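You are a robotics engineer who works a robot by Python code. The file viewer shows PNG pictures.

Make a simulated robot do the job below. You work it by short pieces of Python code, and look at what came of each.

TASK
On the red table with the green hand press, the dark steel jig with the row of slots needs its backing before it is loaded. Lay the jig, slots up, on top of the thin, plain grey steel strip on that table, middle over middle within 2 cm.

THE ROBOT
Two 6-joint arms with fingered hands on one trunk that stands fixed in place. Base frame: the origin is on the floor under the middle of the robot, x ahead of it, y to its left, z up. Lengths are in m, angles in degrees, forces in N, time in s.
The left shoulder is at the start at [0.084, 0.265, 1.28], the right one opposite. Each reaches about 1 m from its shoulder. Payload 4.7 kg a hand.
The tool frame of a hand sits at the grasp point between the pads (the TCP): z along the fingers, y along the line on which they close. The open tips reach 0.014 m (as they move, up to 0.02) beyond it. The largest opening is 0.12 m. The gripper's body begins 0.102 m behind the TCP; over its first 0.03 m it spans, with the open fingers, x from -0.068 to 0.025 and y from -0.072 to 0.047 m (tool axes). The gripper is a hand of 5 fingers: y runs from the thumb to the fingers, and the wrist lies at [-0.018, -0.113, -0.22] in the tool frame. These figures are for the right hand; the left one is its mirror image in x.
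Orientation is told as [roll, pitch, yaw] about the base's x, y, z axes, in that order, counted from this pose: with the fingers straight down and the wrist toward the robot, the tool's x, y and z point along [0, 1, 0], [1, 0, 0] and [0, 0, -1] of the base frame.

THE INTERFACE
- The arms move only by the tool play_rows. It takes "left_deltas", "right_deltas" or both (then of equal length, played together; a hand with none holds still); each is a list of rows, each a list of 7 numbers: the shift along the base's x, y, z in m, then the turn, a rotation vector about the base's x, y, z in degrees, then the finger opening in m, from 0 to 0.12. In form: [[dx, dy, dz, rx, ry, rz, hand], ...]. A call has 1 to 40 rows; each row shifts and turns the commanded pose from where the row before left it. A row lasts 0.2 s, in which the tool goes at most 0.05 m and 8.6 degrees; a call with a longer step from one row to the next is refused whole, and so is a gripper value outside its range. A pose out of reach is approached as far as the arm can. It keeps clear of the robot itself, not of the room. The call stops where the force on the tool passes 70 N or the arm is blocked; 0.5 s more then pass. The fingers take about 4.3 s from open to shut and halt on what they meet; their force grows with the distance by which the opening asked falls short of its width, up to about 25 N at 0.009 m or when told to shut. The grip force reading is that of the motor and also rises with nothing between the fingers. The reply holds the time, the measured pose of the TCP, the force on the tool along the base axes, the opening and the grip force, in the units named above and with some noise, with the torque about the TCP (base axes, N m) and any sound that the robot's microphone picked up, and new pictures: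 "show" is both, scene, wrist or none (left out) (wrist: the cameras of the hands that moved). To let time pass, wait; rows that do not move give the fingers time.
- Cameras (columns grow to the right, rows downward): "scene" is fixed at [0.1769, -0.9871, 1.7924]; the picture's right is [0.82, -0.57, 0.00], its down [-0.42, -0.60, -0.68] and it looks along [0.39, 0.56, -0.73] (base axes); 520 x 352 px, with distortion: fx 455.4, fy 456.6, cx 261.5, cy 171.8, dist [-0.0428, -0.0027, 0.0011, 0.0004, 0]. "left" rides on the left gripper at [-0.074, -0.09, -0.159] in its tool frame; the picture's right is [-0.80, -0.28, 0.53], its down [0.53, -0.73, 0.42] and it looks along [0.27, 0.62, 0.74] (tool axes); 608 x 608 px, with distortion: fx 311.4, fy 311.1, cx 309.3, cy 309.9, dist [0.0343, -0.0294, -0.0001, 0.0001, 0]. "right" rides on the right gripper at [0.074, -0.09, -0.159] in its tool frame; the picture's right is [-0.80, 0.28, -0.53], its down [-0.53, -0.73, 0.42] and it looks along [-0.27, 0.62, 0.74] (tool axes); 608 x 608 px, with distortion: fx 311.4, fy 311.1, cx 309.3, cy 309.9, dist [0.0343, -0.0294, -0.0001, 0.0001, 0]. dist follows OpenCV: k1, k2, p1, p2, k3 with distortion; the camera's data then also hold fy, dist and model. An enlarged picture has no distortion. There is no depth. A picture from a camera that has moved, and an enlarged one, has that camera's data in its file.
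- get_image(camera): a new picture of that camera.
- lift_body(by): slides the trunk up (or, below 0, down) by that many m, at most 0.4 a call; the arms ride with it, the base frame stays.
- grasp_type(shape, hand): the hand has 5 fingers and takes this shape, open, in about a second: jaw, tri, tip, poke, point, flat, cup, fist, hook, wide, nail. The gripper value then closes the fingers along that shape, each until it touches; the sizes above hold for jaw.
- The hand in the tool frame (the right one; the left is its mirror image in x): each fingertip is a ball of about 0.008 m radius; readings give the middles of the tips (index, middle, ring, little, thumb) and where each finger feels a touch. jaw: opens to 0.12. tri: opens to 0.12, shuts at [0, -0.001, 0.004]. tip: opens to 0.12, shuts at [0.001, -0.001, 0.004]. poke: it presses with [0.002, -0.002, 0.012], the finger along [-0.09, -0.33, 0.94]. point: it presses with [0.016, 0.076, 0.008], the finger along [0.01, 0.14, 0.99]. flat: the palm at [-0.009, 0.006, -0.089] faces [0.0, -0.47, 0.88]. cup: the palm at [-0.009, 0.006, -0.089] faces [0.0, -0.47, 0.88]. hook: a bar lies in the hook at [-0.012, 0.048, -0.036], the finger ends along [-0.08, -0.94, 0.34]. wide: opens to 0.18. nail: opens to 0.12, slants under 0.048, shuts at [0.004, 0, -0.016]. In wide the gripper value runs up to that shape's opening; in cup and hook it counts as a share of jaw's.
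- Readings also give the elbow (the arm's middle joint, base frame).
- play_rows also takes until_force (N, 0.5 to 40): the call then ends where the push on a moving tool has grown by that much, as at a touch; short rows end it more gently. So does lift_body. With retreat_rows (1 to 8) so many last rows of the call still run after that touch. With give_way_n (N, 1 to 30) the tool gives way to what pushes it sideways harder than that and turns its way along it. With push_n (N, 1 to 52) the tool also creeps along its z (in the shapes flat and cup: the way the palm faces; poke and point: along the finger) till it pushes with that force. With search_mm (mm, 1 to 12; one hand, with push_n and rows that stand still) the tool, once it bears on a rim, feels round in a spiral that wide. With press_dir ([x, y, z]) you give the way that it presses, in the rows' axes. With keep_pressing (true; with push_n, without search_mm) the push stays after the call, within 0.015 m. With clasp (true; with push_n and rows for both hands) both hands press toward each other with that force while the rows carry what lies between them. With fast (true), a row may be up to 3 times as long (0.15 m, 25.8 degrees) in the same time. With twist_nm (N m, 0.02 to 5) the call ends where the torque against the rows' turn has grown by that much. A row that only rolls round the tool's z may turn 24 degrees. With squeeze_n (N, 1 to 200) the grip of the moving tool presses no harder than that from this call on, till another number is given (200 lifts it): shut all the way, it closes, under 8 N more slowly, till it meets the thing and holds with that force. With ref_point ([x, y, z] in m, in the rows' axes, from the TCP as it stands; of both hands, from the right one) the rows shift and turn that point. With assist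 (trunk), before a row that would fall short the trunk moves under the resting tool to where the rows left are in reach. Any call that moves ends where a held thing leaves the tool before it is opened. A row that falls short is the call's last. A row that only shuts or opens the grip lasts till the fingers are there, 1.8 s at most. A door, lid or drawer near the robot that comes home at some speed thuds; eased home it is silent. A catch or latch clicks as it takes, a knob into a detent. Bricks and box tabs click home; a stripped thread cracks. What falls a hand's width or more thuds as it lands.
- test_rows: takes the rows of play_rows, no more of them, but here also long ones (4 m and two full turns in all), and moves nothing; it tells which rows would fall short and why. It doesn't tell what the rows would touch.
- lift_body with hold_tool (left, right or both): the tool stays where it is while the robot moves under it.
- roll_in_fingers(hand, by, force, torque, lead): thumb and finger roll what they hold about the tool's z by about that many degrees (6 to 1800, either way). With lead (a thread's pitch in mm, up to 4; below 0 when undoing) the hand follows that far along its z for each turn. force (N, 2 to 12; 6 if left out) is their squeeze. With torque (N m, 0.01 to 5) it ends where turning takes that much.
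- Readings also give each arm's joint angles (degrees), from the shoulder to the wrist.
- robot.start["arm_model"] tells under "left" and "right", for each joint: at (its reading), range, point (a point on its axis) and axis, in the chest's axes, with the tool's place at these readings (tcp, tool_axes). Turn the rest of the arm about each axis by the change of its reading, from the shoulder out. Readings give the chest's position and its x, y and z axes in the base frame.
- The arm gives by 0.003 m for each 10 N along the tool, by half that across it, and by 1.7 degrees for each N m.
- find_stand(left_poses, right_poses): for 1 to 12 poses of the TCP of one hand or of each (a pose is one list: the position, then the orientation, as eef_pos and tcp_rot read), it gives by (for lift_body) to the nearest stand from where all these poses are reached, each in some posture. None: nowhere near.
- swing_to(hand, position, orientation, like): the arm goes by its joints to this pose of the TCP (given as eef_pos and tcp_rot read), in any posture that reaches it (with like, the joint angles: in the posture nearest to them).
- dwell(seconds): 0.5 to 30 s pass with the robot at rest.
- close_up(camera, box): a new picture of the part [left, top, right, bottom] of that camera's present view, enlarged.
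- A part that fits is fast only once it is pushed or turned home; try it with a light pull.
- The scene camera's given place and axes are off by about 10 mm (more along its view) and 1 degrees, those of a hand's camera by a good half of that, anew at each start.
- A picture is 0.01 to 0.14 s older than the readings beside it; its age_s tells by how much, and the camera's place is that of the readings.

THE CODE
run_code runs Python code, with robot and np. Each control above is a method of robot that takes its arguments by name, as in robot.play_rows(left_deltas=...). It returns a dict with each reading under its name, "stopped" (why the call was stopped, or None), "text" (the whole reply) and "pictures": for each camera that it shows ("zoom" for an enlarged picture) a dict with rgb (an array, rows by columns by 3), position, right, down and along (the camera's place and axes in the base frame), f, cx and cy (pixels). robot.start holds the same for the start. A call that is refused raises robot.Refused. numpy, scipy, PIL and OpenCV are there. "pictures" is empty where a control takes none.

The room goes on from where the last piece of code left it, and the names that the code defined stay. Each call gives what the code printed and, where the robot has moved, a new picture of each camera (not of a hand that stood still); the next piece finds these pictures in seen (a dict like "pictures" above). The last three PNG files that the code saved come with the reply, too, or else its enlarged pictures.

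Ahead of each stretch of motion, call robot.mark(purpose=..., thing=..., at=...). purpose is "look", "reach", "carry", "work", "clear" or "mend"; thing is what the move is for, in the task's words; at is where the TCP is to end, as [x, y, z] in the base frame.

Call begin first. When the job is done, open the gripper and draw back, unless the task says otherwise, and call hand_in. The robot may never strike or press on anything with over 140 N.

Request:
begin()

```text
The code runs in /workdir/runs/start0.
t: 0.0
left_eef_pos: [0.7286, 0.2663, 0.9648]
left_tcp_rot: [0.0, 0.0, 0.0]
left_force: [-0.2, 0.2, -0.8]
left_ft_torque: [0.02, -0.01, 0.02]
left_grip_width: 0.1194
left_grasp_force: 0.0
left_shape: jaw
left_fingertips: [[-0.0063, 0.0684, 0.0036], [0.0139, 0.0679, 0.0059], [0.0338, 0.0681, 0.0005], [0.0514, 0.0676, -0.0215], [0.0004, -0.0698, 0.0028]]
left_joint angles: [38.0, 15.9, 0.0, 100.6, 12.6, -100.0, 12.8]
left_elbow: [0.3701, 0.3533, 0.9744]
right_eef_pos: [0.386, -0.5035, 0.9402]
right_tcp_rot: [0.0, 0.1, 0.1]
right_force: [0.1, 0.2, 0.0]
right_ft_torque: [-0.01, 0.04, 0.01]
right_grip_width: 0.1194
right_grasp_force: 0.0
right_shape: jaw
right_fingertips: [[0.007, 0.0684, 0.0046], [-0.0133, 0.0681, 0.005], [-0.0336, 0.0692, -0.0003], [-0.0504, 0.067, -0.0214], [0.0005, -0.0691, 0.0028]]
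right_joint angles: [-33.9, 97.1, 0.0, 136.6, 31.3, -39.9, 69.4]
right_elbow: [0.0433, -0.6912, 1.3247]
trunk travel left (down, up): [-0.752, 0.188]
chest position: [0.0054, -0.0018, 1.2739]
chest axes: [[1.0, 0.0002, -0.0032], [-0.0002, 1.0, 0.0014], [0.0032, -0.0014, 1.0]]
at 0 s; pictures: scene, right, left
```

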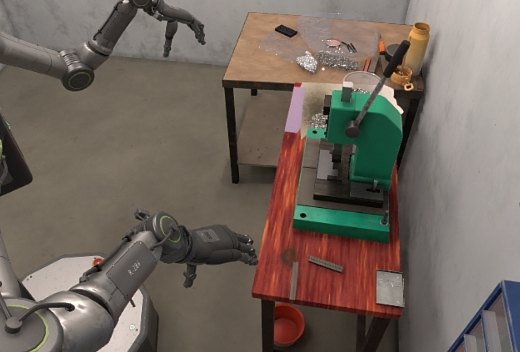

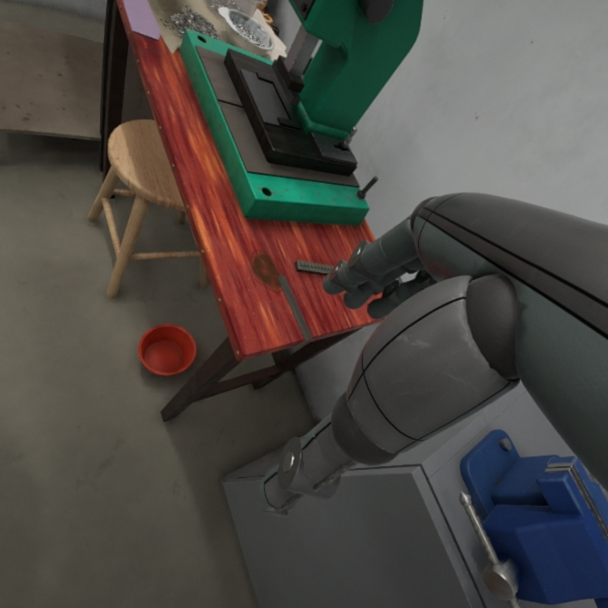

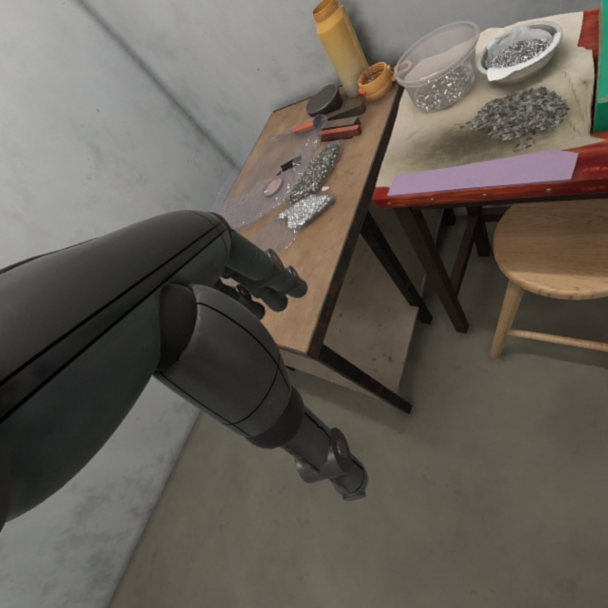

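```python
from PIL import Image
import cv2
print(robot.start.keys())
for k,p in robot.start['pictures'].items():
    print(k,{a:b for a,b in p.items() if a!='rgb'})
z1=robot.close_up(camera='scene',box=[270,235,360,315])
z2=robot.close_up(camera='right',box=[250,235,360,345])
z3=robot.close_up(camera='scene',box=[240,190,420,330])
for i,z in enumerate([z1,z2,z3]):
    p=z['pictures']['zoom']; print({a:b for a,b in p.items() if a!='rgb'},p['rgb'].shape)
    Image.fromarray(p['rgb']).save(f'z{i}.png')
print(robot.start['arm_model'])
```

```text
dict_keys(['stopped', 'text', 't', 'left_eef_pos', 'left_tcp_rot', 'left_force', 'left_ft_torque', 'left_grip_width', 'left_grasp_force', 'left_shape', 'left_fingertips', 'left_joint angles', 'left_elbow', 'right_eef_pos', 'right_tcp_rot', 'right_force', 'right_ft_torque', 'right_grip_width', 'right_grasp_force', 'right_shape', 'right_fingertips', 'right_joint angles', 'right_elbow', 'trunk travel left (down, up)', 'chest position', 'chest axes', 'pictures', 'arm_model'])
scene {'position': array([ 0.1769, -0.9871,  1.7924]), 'right': array([ 0.8212, -0.5706,  0.    ]), 'down': array([-0.4168, -0.6   , -0.6829]), 'along': array([ 0.3896,  0.5608, -0.7305]), 'f': 455.4, 'cx': 261.5, 'cy': 171.8, 'fy': 456.6, 'dist': array([-0.0428, -0.0027,  0.0011,  0.0004,  0.    ]), 'model': 'radial', 'age_s': 0.099}
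right {'position': array([ 0.2942, -0.4308,  1.0992]), 'right': array([ 0.2816, -0.804 ,  0.5236]), 'down': array([-0.7327, -0.5325, -0.4236]), 'along': array([ 0.6195, -0.2644, -0.7392]), 'f': 311.4, 'cx': 309.3, 'cy': 309.9, 'fy': 311.1, 'dist': array([ 0.0343, -0.0294, -0.0001,  0.0001,  0.    ]), 'model': 'radial', 'age_s': 0.05}
left {'position': array([0.6396, 0.1903, 1.1247]), 'right': array([-0.2793, -0.8036, -0.5256]), 'down': array([-0.734 ,  0.5316, -0.4227]), 'along': array([ 0.6191,  0.2678, -0.7382]), 'f': 311.4, 'cx': 309.3, 'cy': 309.9, 'fy': 311.1, 'dist': array([ 0.0343, -0.0294, -0.0001,  0.0001,  0.    ]), 'model': 'radial', 'age_s': 0.034}
{'position': array([ 0.1769, -0.9871,  1.7924]), 'right': array([ 0.8212, -0.5706,  0.    ]), 'down': array([-0.4168, -0.6   , -0.6829]), 'along': array([ 0.3896,  0.5608, -0.7305]), 'f': 1998.6, 'cx': 23.9, 'cy': -276.9, 'age_s': 0.099} (353, 520, 3)
{'position': array([ 0.2942, -0.4308,  1.0992]), 'right': array([ 0.2816, -0.804 ,  0.5236]), 'down': array([-0.7327, -0.5325, -0.4236]), 'along': array([ 0.6195, -0.2644, -0.7392]), 'f': 1721.6, 'cx': 327.6, 'cy': 413.7, 'age_s': 0.05} (608, 608, 3)
{'position': array([ 0.1769, -0.9871,  1.7924]), 'right': array([ 0.8212, -0.5706,  0.    ]), 'down': array([-0.4168, -0.6   , -0.6829]), 'along': array([ 0.3896,  0.5608, -0.7305]), 'f': 1140.4, 'cx': 86.7, 'cy': -45.5, 'age_s': 0.099} (353, 520, 3)
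{'left': {'at': [37.99, 15.91, 0.0, 100.65, 12.56, -99.99, 12.82], 'range': [[-66.0, 170.0], [-23.0, 147.0], [0.0, 0.0], [2.0, 144.0], [-164.0, 164.0], [-115.0, 115.0], [-172.0, 172.0]], 'point': [[0.066, 0.1931, 0.0003], [0.0797, 0.2673, 0.0047], [0.1588, 0.2942, -0.0923], [0.3689, 0.3513, -0.2996], [0.462, 0.3343, -0.245], [0.608, 0.2862, -0.0853], [0.6414, 0.2861, -0.129]], 'axis': [[0.0009, -0.9558, -0.2941], [0.7862, -0.1811, 0.5908], [0.0, 0.0, 0.0], [-0.0129, -0.9607, -0.2773], [-0.6586, 0.2168, -0.7206], [-0.1762, -0.9754, -0.1325], [-0.6062, 0.0015, 0.7953]], 'slides': [False, False, False, False, False, False, False], 'tcp': [0.7227, 0.2679, -0.3049], 'tool_axes': [[-0.0003, 1.0, -0.0021], [1.0, 0.0003, 0.0055], [0.0055, -0.0021, -1.0]]}, 'right': {'at': [-33.9, 97.07, 0.0, 136.61, 31.3, -39.9, 69.44], 'range': [[-66.0, 170.0], [-23.0, 147.0], [0.0, 0.0], [2.0, 144.0], [-164.0, 164.0], [-115.0, 115.0], [-172.0, 172.0]], 'point': [[0.066, -0.1894, 0.0008], [0.0535, -0.2639, 0.0045], [0.0409, -0.3898, 0.0241], [0.0384, -0.6891, 0.0526], [0.1229, -0.6522, -0.0061], [0.2654, -0.519, -0.1114], [0.2987, -0.519, -0.1552]], 'axis': [[-0.0009, -0.9549, 0.2969], [-0.8317, 0.1656, 0.53], [0.0, 0.0, 0.0], [0.5464, 0.0748, 0.8342], [0.6429, 0.6008, -0.4751], [0.7457, -0.3495, 0.5672], [0.6053, -0.0002, -0.796]], 'slides': [False, False, False, False, False, False, False], 'tcp': [0.3798, -0.5012, -0.3312], 'tool_axes': [[-0.0013, 1.0, -0.0012], [1.0, 0.0013, 0.0044], [0.0044, -0.0012, -1.0]]}}
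at 0 s; pictures: z0.png, z1.png, z2.png
```

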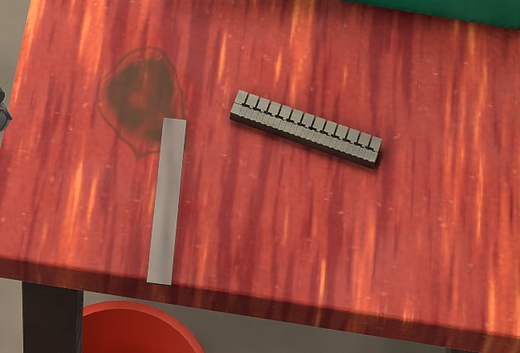

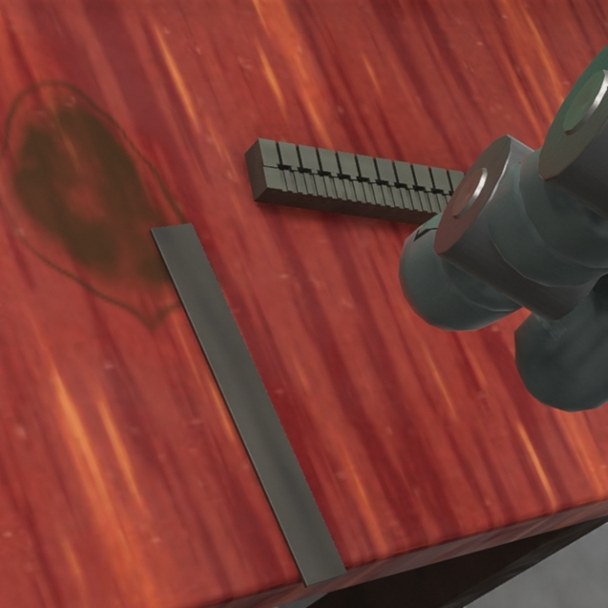

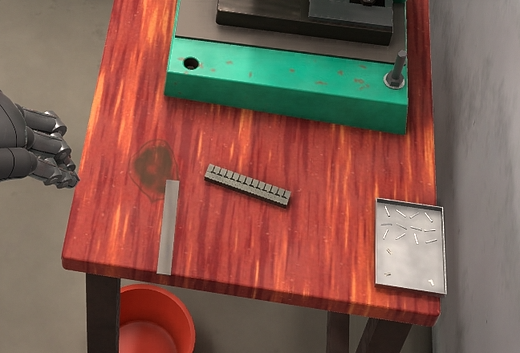

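```python
def ray(p,uv):
    u,v=uv
    if 'dist' in p:
        K=np.array([[p['f'],0,p['cx']],[0,p['fy'],p['cy']],[0,0,1]])
        x,y=cv2.undistortPoints(np.array([[[u,v]]],float),K,np.array(p['dist']))[0,0]
    else:
        x=(u-p['cx'])/p['f'];y=(v-p['cy'])/p['f']
    d=p['right']*x+p['down']*y+p['along']
    return np.array(p['position']),d/np.linalg.norm(d)
def tri(*obs):
    A=np.zeros((3,3));b=np.zeros(3);rs=[ray(p,uv) for p,uv in obs]
    for o,d in rs:
        M=np.eye(3)-np.outer(d,d);A+=M;b+=M@o
    x=np.linalg.solve(A,b)
    return x,[np.linalg.norm(np.cross(x-o,d)) for o,d in rs]
def onz(p,uv,z):
    o,d=ray(p,uv);return o+d*(z-o[2])/d[2]
def proj(p,X):
    d=np.array(X)-p['position'];x=d@p['right'];y=d@p['down'];z=d@p['along']
    if 'dist' in p:
        K=np.array([[p['f'],0,p['cx']],[0,p['fy'],p['cy']],[0,0,1]])
        return cv2.projectPoints(np.array([[x,y,z]]),np.zeros(3),np.zeros(3),K,np.array(p['dist']))[0][0,0]
    return np.array([p['cx']+p['f']*x/z,p['cy']+p['f']*y/z])
np.set_printoptions(precision=4,suppress=True)
S0=z1['pictures']['zoom'];R0=z2['pictures']['zoom']
pairs={'s1':((164,118.5),(151,228.5)),'s2':((186,120),(191.5,223.5)),'s3':((171,285),(346,572)),'s4':((147,282),(306,585)),'j1':((239,90),(259,139)),'j2':((231,112),(267,187)),'j2b':((230,119),(254,200))}
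for k,(a,b) in pairs.items():
    print(k,*tri((S0,a),(R0,b)))
a=robot.close_up(camera='scene',box=[300,245,352,283])['pictures']['zoom']
b=robot.close_up(camera='scene',box=[265,255,330,305])['pictures']['zoom']
c=robot.close_up(camera='right',box=[285,245,345,290])['pictures']['zoom']
SJ,SS,RJ=a,b,c
for i,p in enumerate([a,b,c]):
    Image.fromarray(p['rgb']).resize((p['rgb'].shape[1]*2,p['rgb'].shape[0]*2),Image.LANCZOS).save(f'z{i}.png');print(p['f'],p['cx'],p['cy'])
```

```text
s1 [ 0.6254 -0.4927  0.7289] [np.float64(0.0004414652276290374), np.float64(0.00044146522762911894)]
s2 [ 0.6349 -0.5022  0.7304] [np.float64(0.00012520503405907054), np.float64(0.00012520503405917186)]
s3 [ 0.5596 -0.5843  0.7306] [np.float64(0.0004475626637970072), np.float64(0.0004475626637971192)]
s4 [ 0.5495 -0.5747  0.7298] [np.float64(0.000612314315184778), np.float64(0.0006123143151848607)]
j1 [ 0.6714 -0.5077  0.7387] [np.float64(0.0002750877977237689), np.float64(0.0002750877977237763)]
j2 [ 0.6581 -0.5165  0.7372] [np.float64(0.00021163997702492736), np.float64(0.0002116399770251129)]
j2b [ 0.6582 -0.5164  0.7293] [np.float64(0.0003160522925461831), np.float64(0.00031605229254611227)]
4216.5 -339.1 -676.8
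3199.2 6.1 -583.5
3158.0 246.2 733.3
at 0 s; pictures: z0.png, z1.png, z2.png
```

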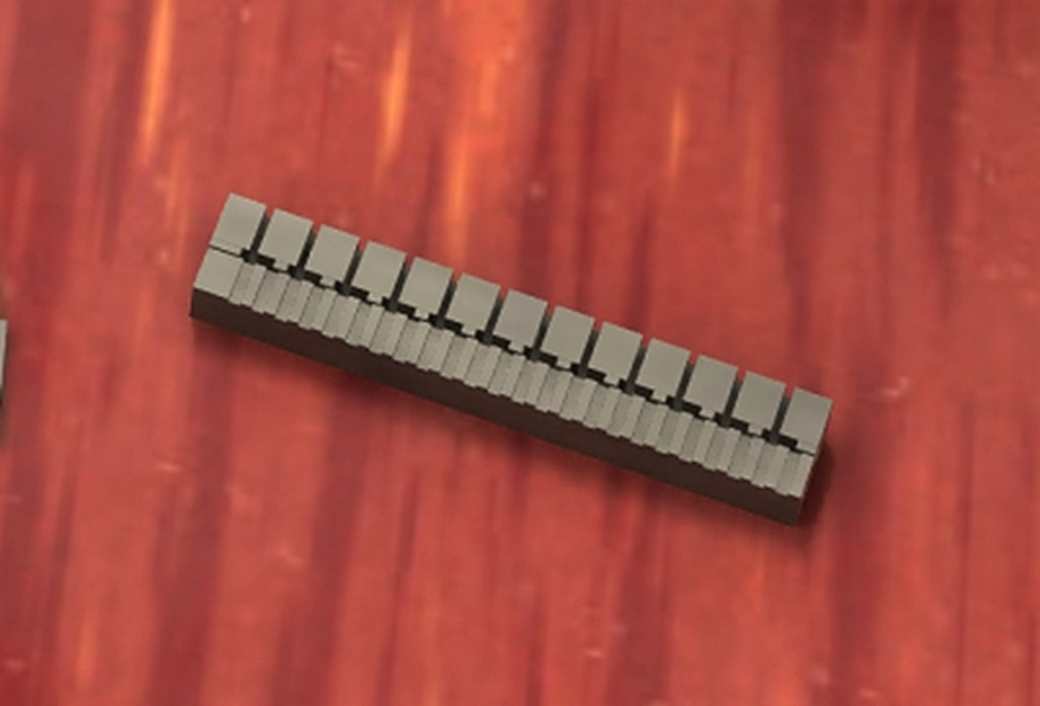

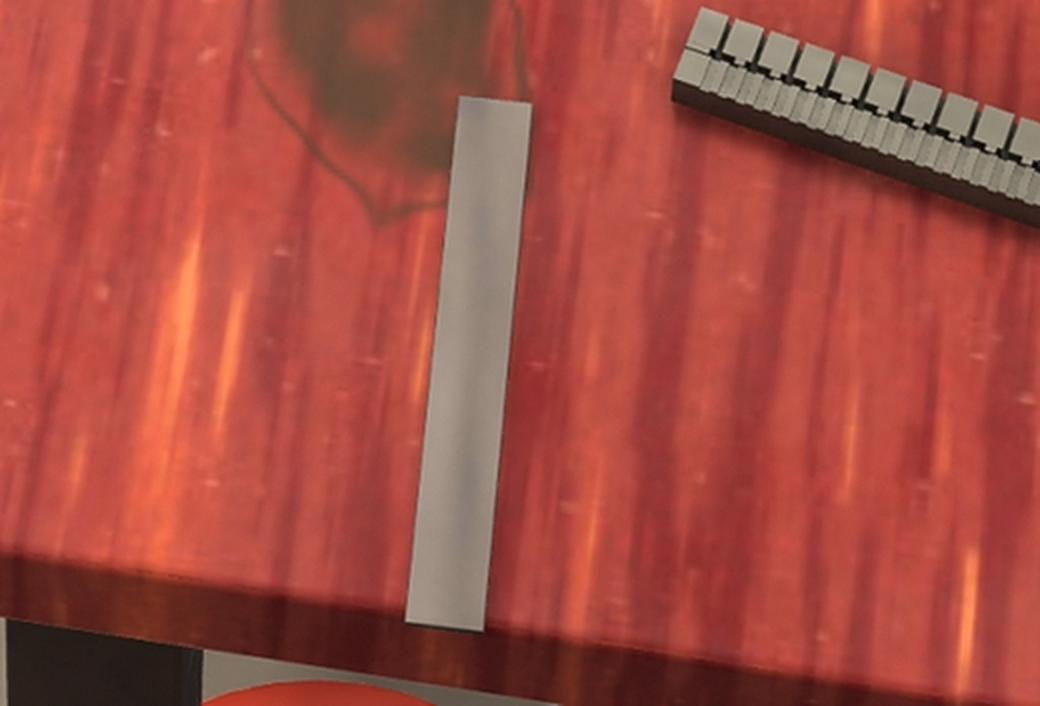

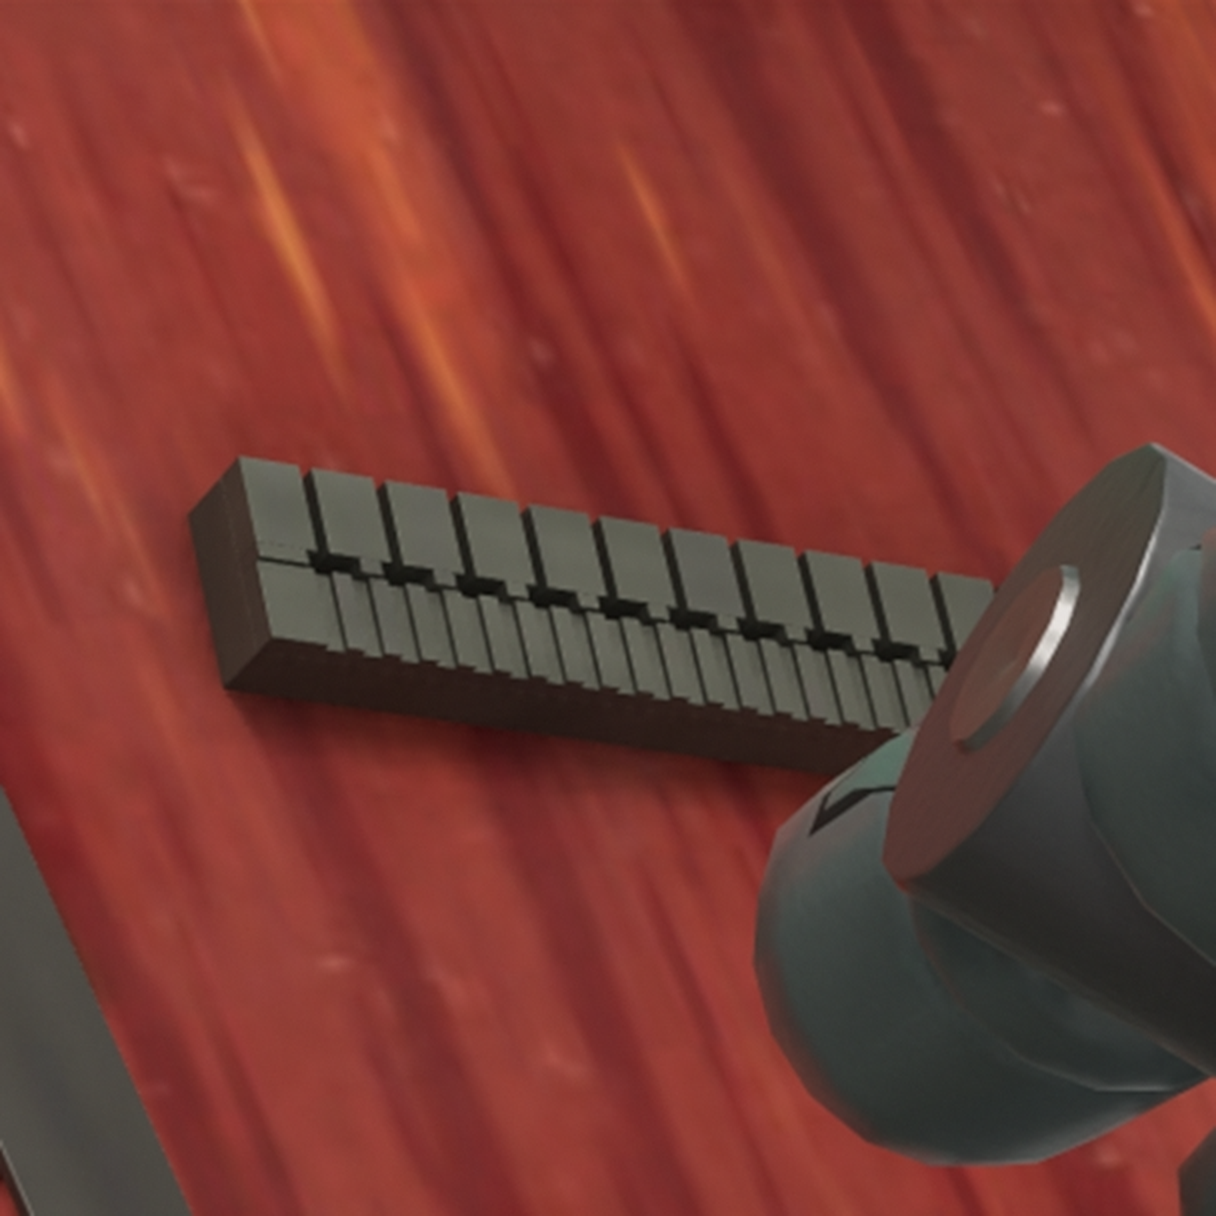

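```python
h=lambda u,v:((u-0.5)/2,(v-0.5)/2)
J=[onz(SJ,h(*uv),0.738) for uv in [(231,192),(832,400),(800,498),(193,286)]]
print(np.array(J));jc=np.mean(J,0);jd=(J[1]+J[2]-J[0]-J[3])/2
print('jig',jc,np.linalg.norm(jd),np.degrees(np.arctan2(jd[1],jd[0])),np.linalg.norm(J[0]-J[3]),np.linalg.norm(J[1]-J[2]))
St=[onz(SS,h(*uv),0.730) for uv in [(459,96),(532,103),(484,631),(406,622)]]
print(np.array(St));sc=np.mean(St,0);sd=(St[2]+St[3]-St[0]-St[1])/2
print('strip',sc,np.linalg.norm(sd),np.degrees(np.arctan2(sd[1],sd[0])),np.linalg.norm(St[0]-St[1]))
for uvs,uvr in [((231,192),(240,457)),((193,286),(271,639)),((191,316),(225,688))]:
    print(tri((SJ,h(*uvs)),(RJ,h(*uvr))))
P3=z3['pictures']['zoom']
for n,uv in dict(press1=(165,96),press2=(406,135),tray1=(376,203),tray2=(376,284),tray3=(446,294),corner=(62,260),corner2=(440,316)).items():
    print(n,onz(P3,uv,0.729))
# lever
SC=robot.start['pictures']['scene'];RC=robot.start['pictures']['right']
print('hub',tri((SC,(352,131)),(RC,(377,5))))
print('stud',tri((P3,(403,52)),(RC,(376,178))))
Image.fromarray(SC['rgb']).resize((1560,1056),Image.LANCZOS).save('z0.png')
```

```text
[[ 0.672  -0.5073  0.738 ]
 [ 0.7207 -0.5836  0.738 ]
 [ 0.7063 -0.5929  0.738 ]
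 [ 0.6574 -0.5165  0.738 ]]
jig [ 0.6891 -0.5501  0.738 ] 0.09062871875760001 -57.41335226670366 0.017255159181057276 0.017222964551359042
[[ 0.6246 -0.4928  0.73  ]
 [ 0.6352 -0.502   0.73  ]
 [ 0.5605 -0.5837  0.73  ]
 [ 0.55   -0.5743  0.73  ]]
strip [ 0.5926 -0.5382  0.73  ] 0.11064090619265064 -132.44675918059514 0.014008761342977584
(array([ 0.6718, -0.5074,  0.7386]), [np.float64(0.00013860674224887667), np.float64(0.00013860674224890806)])
(array([ 0.6575, -0.5164,  0.7378]), [np.float64(6.53440693900025e-06), np.float64(6.534406938836367e-06)])
(array([ 0.6578, -0.5166,  0.7297]), [np.float64(4.0157388956661125e-05), np.float64(4.015738895673583e-05)])
press1 [ 0.6912 -0.4038  0.729 ]
press2 [ 0.8789 -0.599   0.729 ]
tray1 [ 0.7902 -0.6421  0.729 ]
tray2 [ 0.7242 -0.7089  0.729 ]
tray3 [ 0.7739 -0.7566  0.729 ]
corner [ 0.4798 -0.507   0.729 ]
corner2 [ 0.7517 -0.7694  0.729 ]
hub (array([ 0.8682, -0.3991,  1.0102]), [np.float64(0.0020703662124358264), np.float64(0.002070366212435816)])
stud (array([ 0.8875, -0.5579,  0.8291]), [np.float64(0.0003562384258487221), np.float64(0.0003562384258487125)])
at 0 s; pictures: z0.png
```

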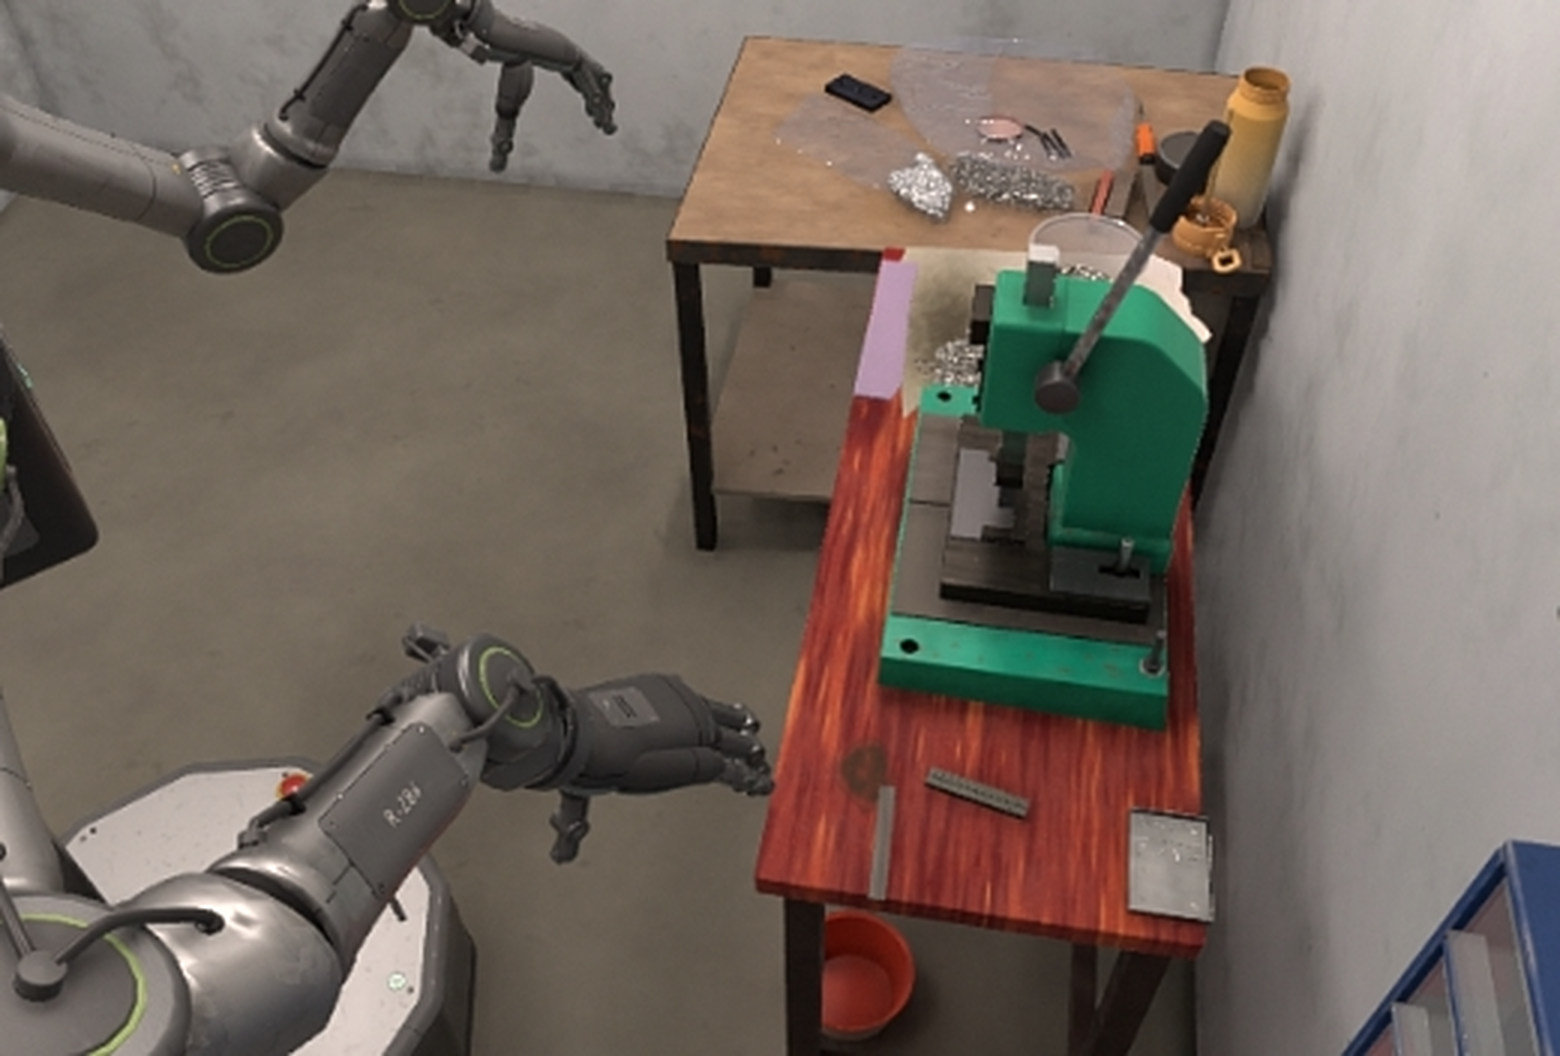

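```python
from scipy.spatial.transform import Rotation as Rot
R00=np.array([[0,1,0],[1,0,0],[0,0,-1.]]).T
def toolR(rot): return Rot.from_euler('xyz',rot,degrees=True).as_matrix()@R00
p0=np.array(robot.start['right_eef_pos'])
rows=[[*(np.array([0.689,-0.55,0.80])-p0),0,0,32.5,0.03],[0,0,-0.075,0,0,0,0.03],[0,0,0.05,0,0,0,0.0],[-0.096,0.012,0,0,0,-75,0],[0,0,-0.05,0,0,0,0],[0,0,0.1,0,0,0,0.03]]
print(robot.test_rows(right_deltas=rows)['text'])
print(robot.find_stand(right_poses=[[0.689,-0.55,0.725,0,0,32.6],[0.593,-0.538,0.725,0,0,-42.4]])['text'])
```

```text
every row is in reach
right fingertips at the last pose, as now bent (base frame): [[0.646, -0.579, 0.822], [0.632, -0.594, 0.821], [0.619, -0.609, 0.826], [0.606, -0.621, 0.848], [0.54, -0.492, 0.823]]
by: -0.3
at 0 s; pictures: scene
```

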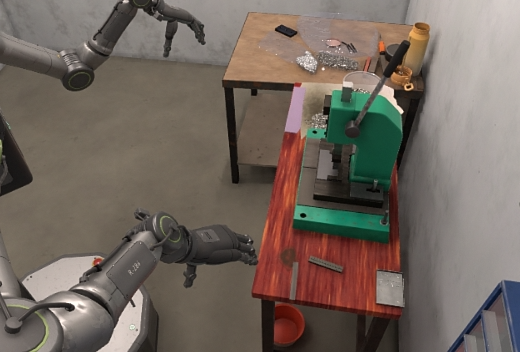

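```python
from scipy.optimize import least_squares
AM=robot.start['arm_model']['right']
Cp=np.array(robot.start['chest position']);Ca=np.array(robot.start['chest axes']).T
def fk(q,dz=0):
    R=np.eye(3);t=np.zeros(3);pts=[]
    for i in range(7):
        ax=np.array(AM['axis'][i]);pt=np.array(AM['point'][i])
        pts.append(R@pt+t)
        Ri=Rot.from_rotvec(ax*np.radians(q[i]-AM['at'][i])).as_matrix()
        t=R@(pt-Ri@pt)+t;R=R@Ri
    W=lambda x:Ca@x+Cp+[0,0,dz]
    return W(R@np.array(AM['tcp'])+t),Ca@R@np.array(AM['tool_axes']).T,np.array([W(p) for p in pts])
def ik(p,rot,q0,dz=0):
    Rt=toolR(rot)
    def f(q):
        P,R,_=fk(q,dz);return np.r_[(P-p)*5,Rot.from_matrix(R@Rt.T).as_rotvec(),q[2]]
    s=least_squares(f,q0);return s.x,s.cost
for dz in [0,-0.1,-0.3]:
    q=np.array(AM['at']);print('dz',dz)
    for p,y in [([0.53,-0.53,0.87],16),([0.689,-0.55,0.80],32.6),([0.689,-0.55,0.73],32.6),([0.64,-0.545,0.78],-5),([0.593,-0.538,0.78],-42.4),([0.593,-0.538,0.73],-42.4),([0.55,-0.52,0.87],-42.4)]:
        q,c=ik(np.array(p),[0,0,y],q,dz);print(p,y,q.round(1),round(c,6),fk(q,dz)[2][3].round(3),fk(q,dz)[2][5].round(3))
```

```text
dz 0
[0.53, -0.53, 0.87] 16 [  0.1  59.4  -0.  107.   61.3 -61.7  -1.4] 0.0 [ 0.105 -0.634  1.057] [ 0.426 -0.578  1.09 ]
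[0.689, -0.55, 0.8] 32.6 [ 27.3  43.1   0.   61.   66.5 -68.3 -48.3] 0.0 [ 0.287 -0.541  1.02 ] [ 0.603 -0.626  1.02 ]
[0.689, -0.55, 0.73] 32.6 [ 28.5  39.1  -0.   49.3  67.  -62.3 -58.2] 0.0 [ 0.299 -0.517  1.006] [ 0.603 -0.626  0.95 ]
[0.64, -0.545, 0.78] -5 [ 13.5  40.7   0.   86.   36.3 -63.1   7.1] 0.0 [ 0.2   -0.54   0.969] [ 0.525 -0.553  1.   ]
[0.593, -0.538, 0.78] -42.4 [ 10.   33.9  -0.   98.8   7.4 -82.2  48.3] 0.0 [ 0.178 -0.502  0.932] [ 0.497 -0.475  1.   ]
[0.593, -0.538, 0.73] -42.4 [  8.9  30.6  -0.   92.7   4.2 -75.1  47.5] 0.0 [ 0.171 -0.481  0.917] [ 0.497 -0.475  0.95 ]
[0.55, -0.52, 0.87] -42.4 [  8.7  41.1  -0.  115.9  14.1 -97.3  53.7] 0.0 [ 0.166 -0.545  0.962] [ 0.454 -0.457  1.09 ]
dz -0.1
[0.53, -0.53, 0.87] 16 [  2.5  72.7   0.  112.7  70.4 -62.    7.4] 0.0 [ 0.115 -0.674  1.049] [ 0.426 -0.578  1.09 ]
[0.689, -0.55, 0.8] 32.6 [ 29.1  49.2  -0.   71.3  68.6 -75.8 -38.1] 0.0 [ 0.286 -0.571  0.956] [ 0.603 -0.626  1.02 ]
[0.689, -0.55, 0.73] 32.6 [ 27.5  44.9   0.   64.8  66.9 -70.6 -44.8] 0.0 [ 0.285 -0.551  0.929] [ 0.603 -0.626  0.95 ]
[0.64, -0.545, 0.78] -5 [ 16.2  48.4   0.   95.4  41.4 -73.   14.1] 0.0 [ 0.21  -0.579  0.914] [ 0.525 -0.553  1.   ]
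[0.593, -0.538, 0.78] -42.4 [ 14.1  41.7   0.  108.3  15.2 -95.1  51.3] 0.0 [ 0.203 -0.545  0.875] [ 0.497 -0.475  1.   ]
[0.593, -0.538, 0.73] -42.4 [ 11.7  37.6  -0.  104.   11.  -88.9  49.6] 0.0 [ 0.189 -0.523  0.851] [ 0.497 -0.475  0.95 ]
[0.55, -0.52, 0.87] -42.4 [  15.6   51.1   -0.   122.1   25.9 -108.2   59.8] 0.0 [ 0.204 -0.592  0.927] [ 0.454 -0.457  1.09 ]
dz -0.3
[0.53, -0.53, 0.87] 16 [-10.6 121.4  -0.  110.6 117.3 -32.7  -0.9] 0.0 [ 0.118 -0.633  1.19 ] [ 0.426 -0.578  1.09 ]
[0.689, -0.55, 0.8] 32.6 [-62.  158.9   0.   68.6  44.6  46.7  84.4] 0.0 [ 0.363 -0.478  1.187] [ 0.603 -0.626  1.02 ]
[0.689, -0.55, 0.73] 32.6 [-70.2 161.7   0.   68.1  55.6  45.6  74.8] 0.0 [ 0.388 -0.474  1.145] [ 0.603 -0.626  0.95 ]
[0.64, -0.545, 0.78] -5 [-49.  155.1  -0.   97.   64.5   6.2  87.7] 0.0 [ 0.315 -0.484  1.242] [ 0.525 -0.553  1.   ]
[0.593, -0.538, 0.78] -42.4 [-43.6 160.1  -0.  110.6  62.9 -21.2 126.4] 0.0 [ 0.314 -0.444  1.271] [ 0.497 -0.475  1.   ]
[0.593, -0.538, 0.73] -42.4 [-51.2 163.5   0.  110.1  44.  -20.3 148.4] 0.0 [ 0.351 -0.432  1.241] [ 0.497 -0.475  0.95 ]
[0.55, -0.52, 0.87] -42.4 [-24.4 151.4  -0.  118.2  81.8 -33.8 102.3] 0.0 [ 0.215 -0.482  1.313] [ 0.454 -0.457  1.09 ]
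at 0 s; pictures: none, as the robot has not moved
```

```python
def show(r):
    for k in ['stopped','t','right_eef_pos','right_tcp_rot','right_force','right_ft_torque','right_grip_width','right_grasp_force','right_fingertips','right_joint angles']:
        print(k,r.get(k))
def ease(n):
    s=np.linspace(0,1,n+1);return s*s*(3-2*s)
robot.mark(purpose='reach',thing='the dark steel jig with the row of slots',at=[0.689,-0.550,0.735])
r=robot.grasp_type(shape='nail',hand='right');show(r)
cmd=np.array(r['right_eef_pos']);yaw=r['right_tcp_rot'][2]
tgt=np.array([0.689,-0.550,0.785]);ty=32.6
n=15;s=ease(n)
rows=[[*((tgt-cmd)*(s[i+1]-s[i])),0,0,(ty-yaw)*(s[i+1]-s[i]),max(0.032,0.12-0.088*(i+1)/(n-2))] for i in range(n)]
r=robot.play_rows(right_deltas=rows);print(r['text']);cmd=tgt.copy();yaw=ty
```

```text
stopped None
t 0.9
right_eef_pos [0.3855, -0.5036, 0.9402]
right_tcp_rot [0.0, 0.2, 0.0]
right_force [-0.2, -0.5, 0.2]
right_ft_torque [0.01, 0.01, 0.04]
right_grip_width 0.1159
right_grasp_force 0.1
right_fingertips [[0.0007, 0.0624, 0.0048], [-0.0115, -0.004, -0.0515], [-0.0311, -0.0082, -0.0637], [-0.043, -0.011, -0.0661], [0.0001, -0.0697, 0.0019]]
right_joint angles [-34.0, 97.2, 0.0, 136.6, 31.2, -39.8, 69.6]
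t: 5.5
left_eef_pos: [0.7285, 0.2644, 0.9658]
left_tcp_rot: [0.1, 0.1, 0.0]
left_force: [-0.5, -0.5, -0.6]
left_ft_torque: [0.0, 0.01, -0.01]
left_grip_width: 0.1194
left_grasp_force: 0.0
left_shape: jaw
left_fingertips: [[-0.0063, 0.0684, 0.0036], [0.0139, 0.0679, 0.0059], [0.0338, 0.0681, 0.0005], [0.0514, 0.0676, -0.0215], [0.0004, -0.0698, 0.0028]]
left_joint angles: [38.0, 15.9, 0.0, 101.0, 12.5, -100.3, 12.8]
left_elbow: [0.3734, 0.3495, 0.9743]
right_eef_pos: [0.6884, -0.5505, 0.786]
right_tcp_rot: [0.2, -0.2, 32.6]
right_force: [0.3, 0.2, 0.1]
right_ft_torque: [-0.05, 0.0, -0.01]
right_grip_width: 0.0318
right_grasp_force: 0.1
right_shape: nail
right_fingertips: [[0.002, 0.0248, -0.0151], [-0.0118, -0.0042, -0.0559], [-0.0299, -0.009, -0.0661], [-0.0439, -0.0087, -0.0741], [0.0018, -0.0265, -0.0159]]
right_joint angles: [26.7, 42.7, 0.0, 60.6, 66.8, -67.2, -49.3]
right_elbow: [0.2801, -0.5374, 1.0145]
right joints allow a turn about the tool's z of: [170.0, -30.0]
trunk travel left (down, up): [-0.752, 0.188]
chest position: [0.0049, -0.0017, 1.2749]
chest axes: [[1.0, 0.0, -0.0045], [0.0, 1.0, 0.0012], [0.0045, -0.0012, 1.0]]
at 5 s; pictures: scene, right
```

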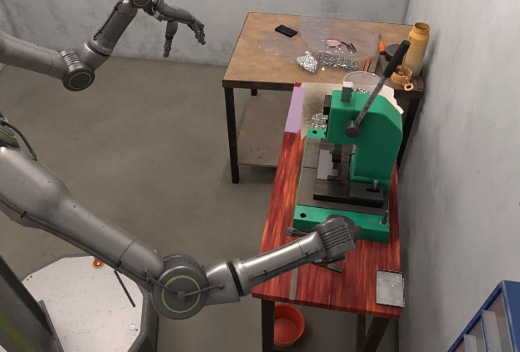

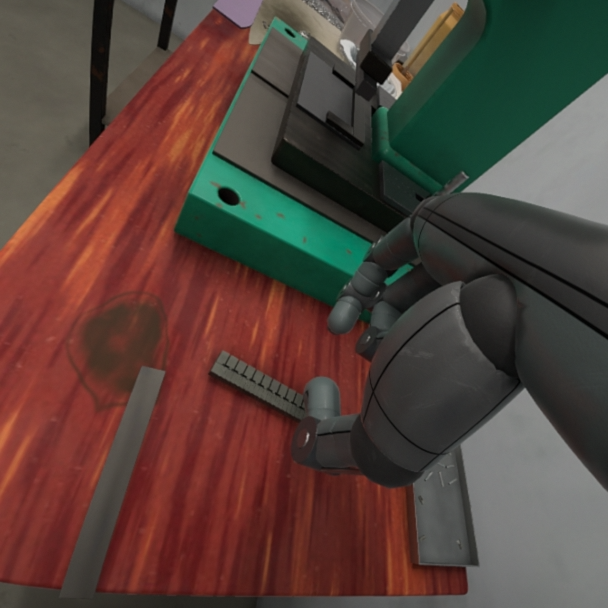

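```python
H1=seen['right'];r1=r
A1=robot.close_up(camera='right',box=[195,285,375,465])['pictures']['zoom']
B1=robot.close_up(camera='right',box=[0,350,258,608])['pictures']['zoom']
C1=robot.close_up(camera='scene',box=[280,210,380,290])['pictures']['zoom']
def sv(ps,k=2):
    for i,p in enumerate(ps):
        Image.fromarray(p['rgb']).resize((p['rgb'].shape[1]*k,p['rgb'].shape[0]*k),Image.LANCZOS).save(f'z{i}.png')
sv([A1,B1,C1])
def tips(r): return np.array(r['right_eef_pos'])+np.array(r['right_fingertips'])@toolR(r['right_tcp_rot']).T
print('tips',[proj(A1,t)*2 for t in tips(r)[[0,4]]],[proj(C1,t)*2 for t in tips(r)[[0,4]]])
print('jig',[proj(A1,t)*2 for t in J]);print('strip',[proj(B1,t)*2 for t in St])
```

```text
tips [array([932.7204, 315.491 ]), array([788.5694, 821.1779])] [array([518.9818, 288.4368]), array([468.2652, 425.3187])]
jig [array([229.5492, 443.18  ]), array([904.952 , 828.9563]), array([869.272 , 971.9751]), array([153.9643, 582.2133])]
strip [array([752.3509,  70.6194]), array([851.013 ,  91.8603]), array([ 550.2661, 1066.1825]), array([ 396.8146, 1075.3004])]
at 5 s; pictures: z0.png, z1.png, z2.png
```

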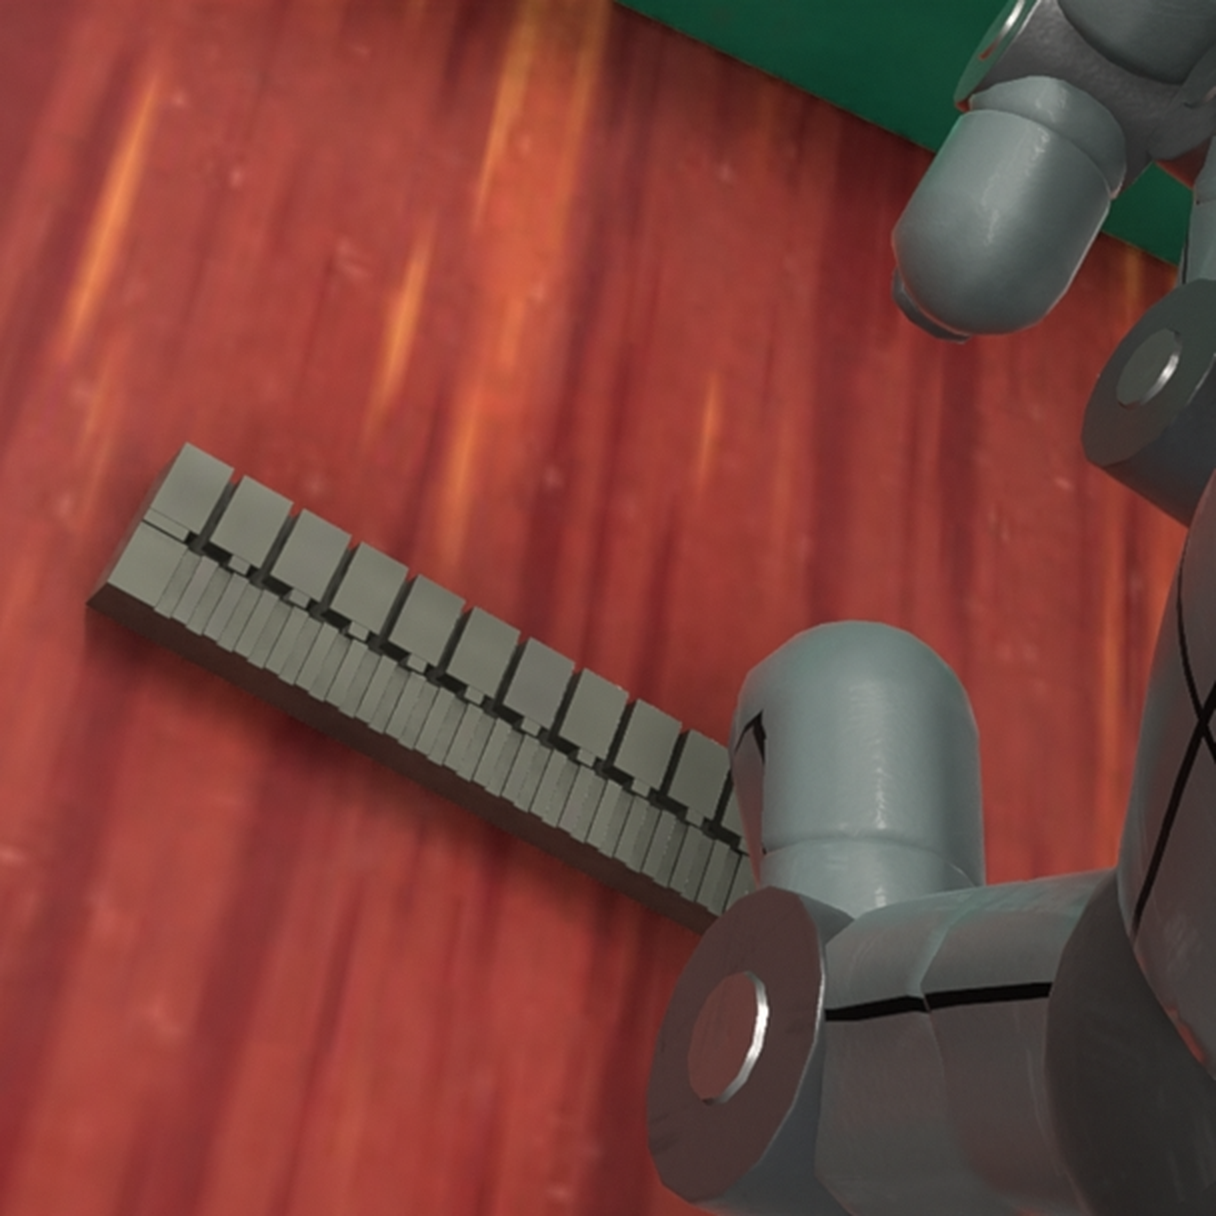

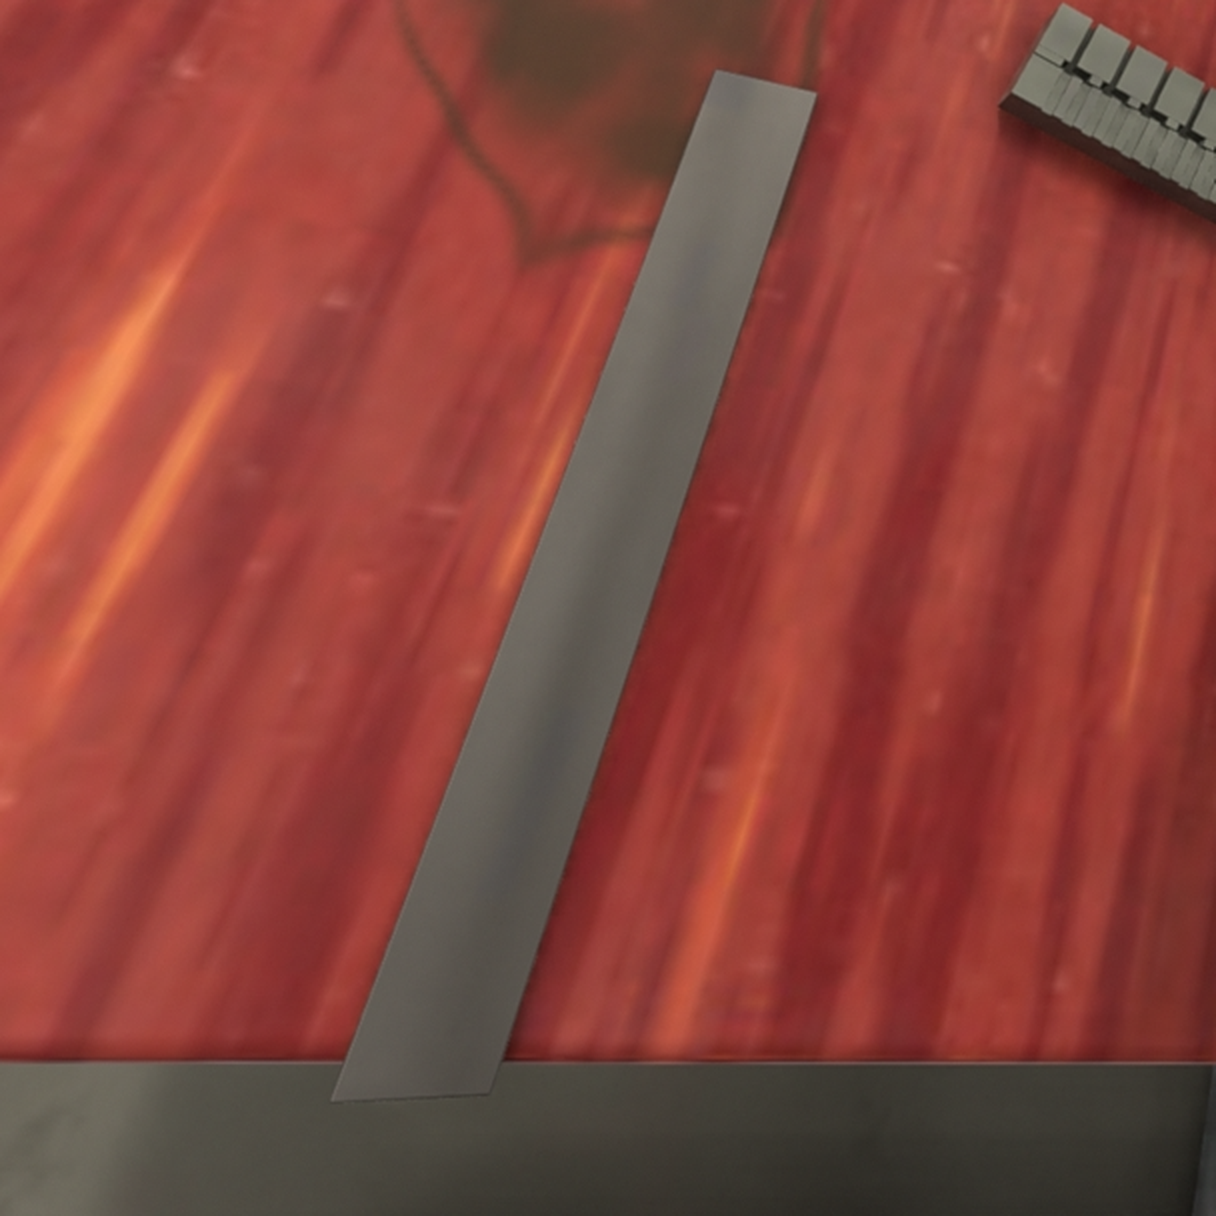

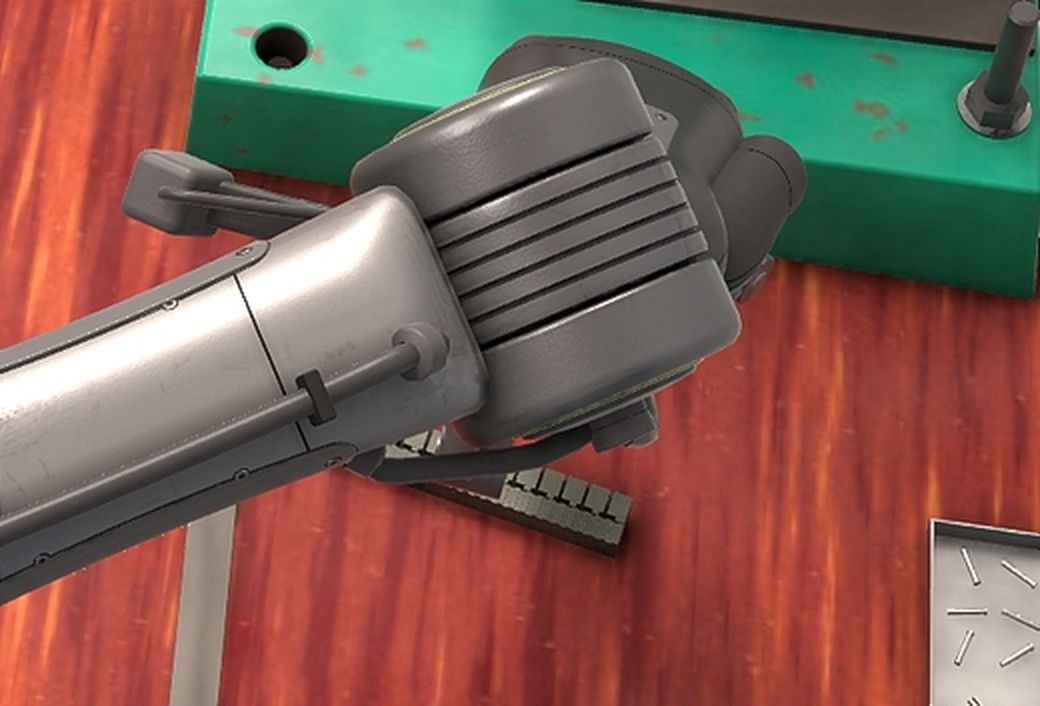

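```python
def crop(p,box,k,name):
    im=Image.fromarray(p['rgb']).crop(box);im.resize((im.width*k,im.height*k),Image.BICUBIC).save(name)
crop(RC,(160,10,400,250),5,'z0.png')
crop(RC,(200,290,440,530),5,'z1.png')
crop(H1,(160,0,480,280),4,'z2.png')
print([proj(RC,t) for t in tips(robot.start)],[proj(R0,t) for t in tips(robot.start)])
```

```text
[array([325.1754, 292.7559]), array([345.3751, 307.4454]), array([369.7725, 317.2771]), array([405.2788, 319.7918]), array([267.9334, 495.5722])] [array([415.349, 318.847]), array([526.9456, 400.1254]), array([661.4863, 454.4778]), array([856.5914, 468.2898]), array([ 100.7641, 1432.6046])]
at 5 s; pictures: z0.png, z1.png, z2.png
```

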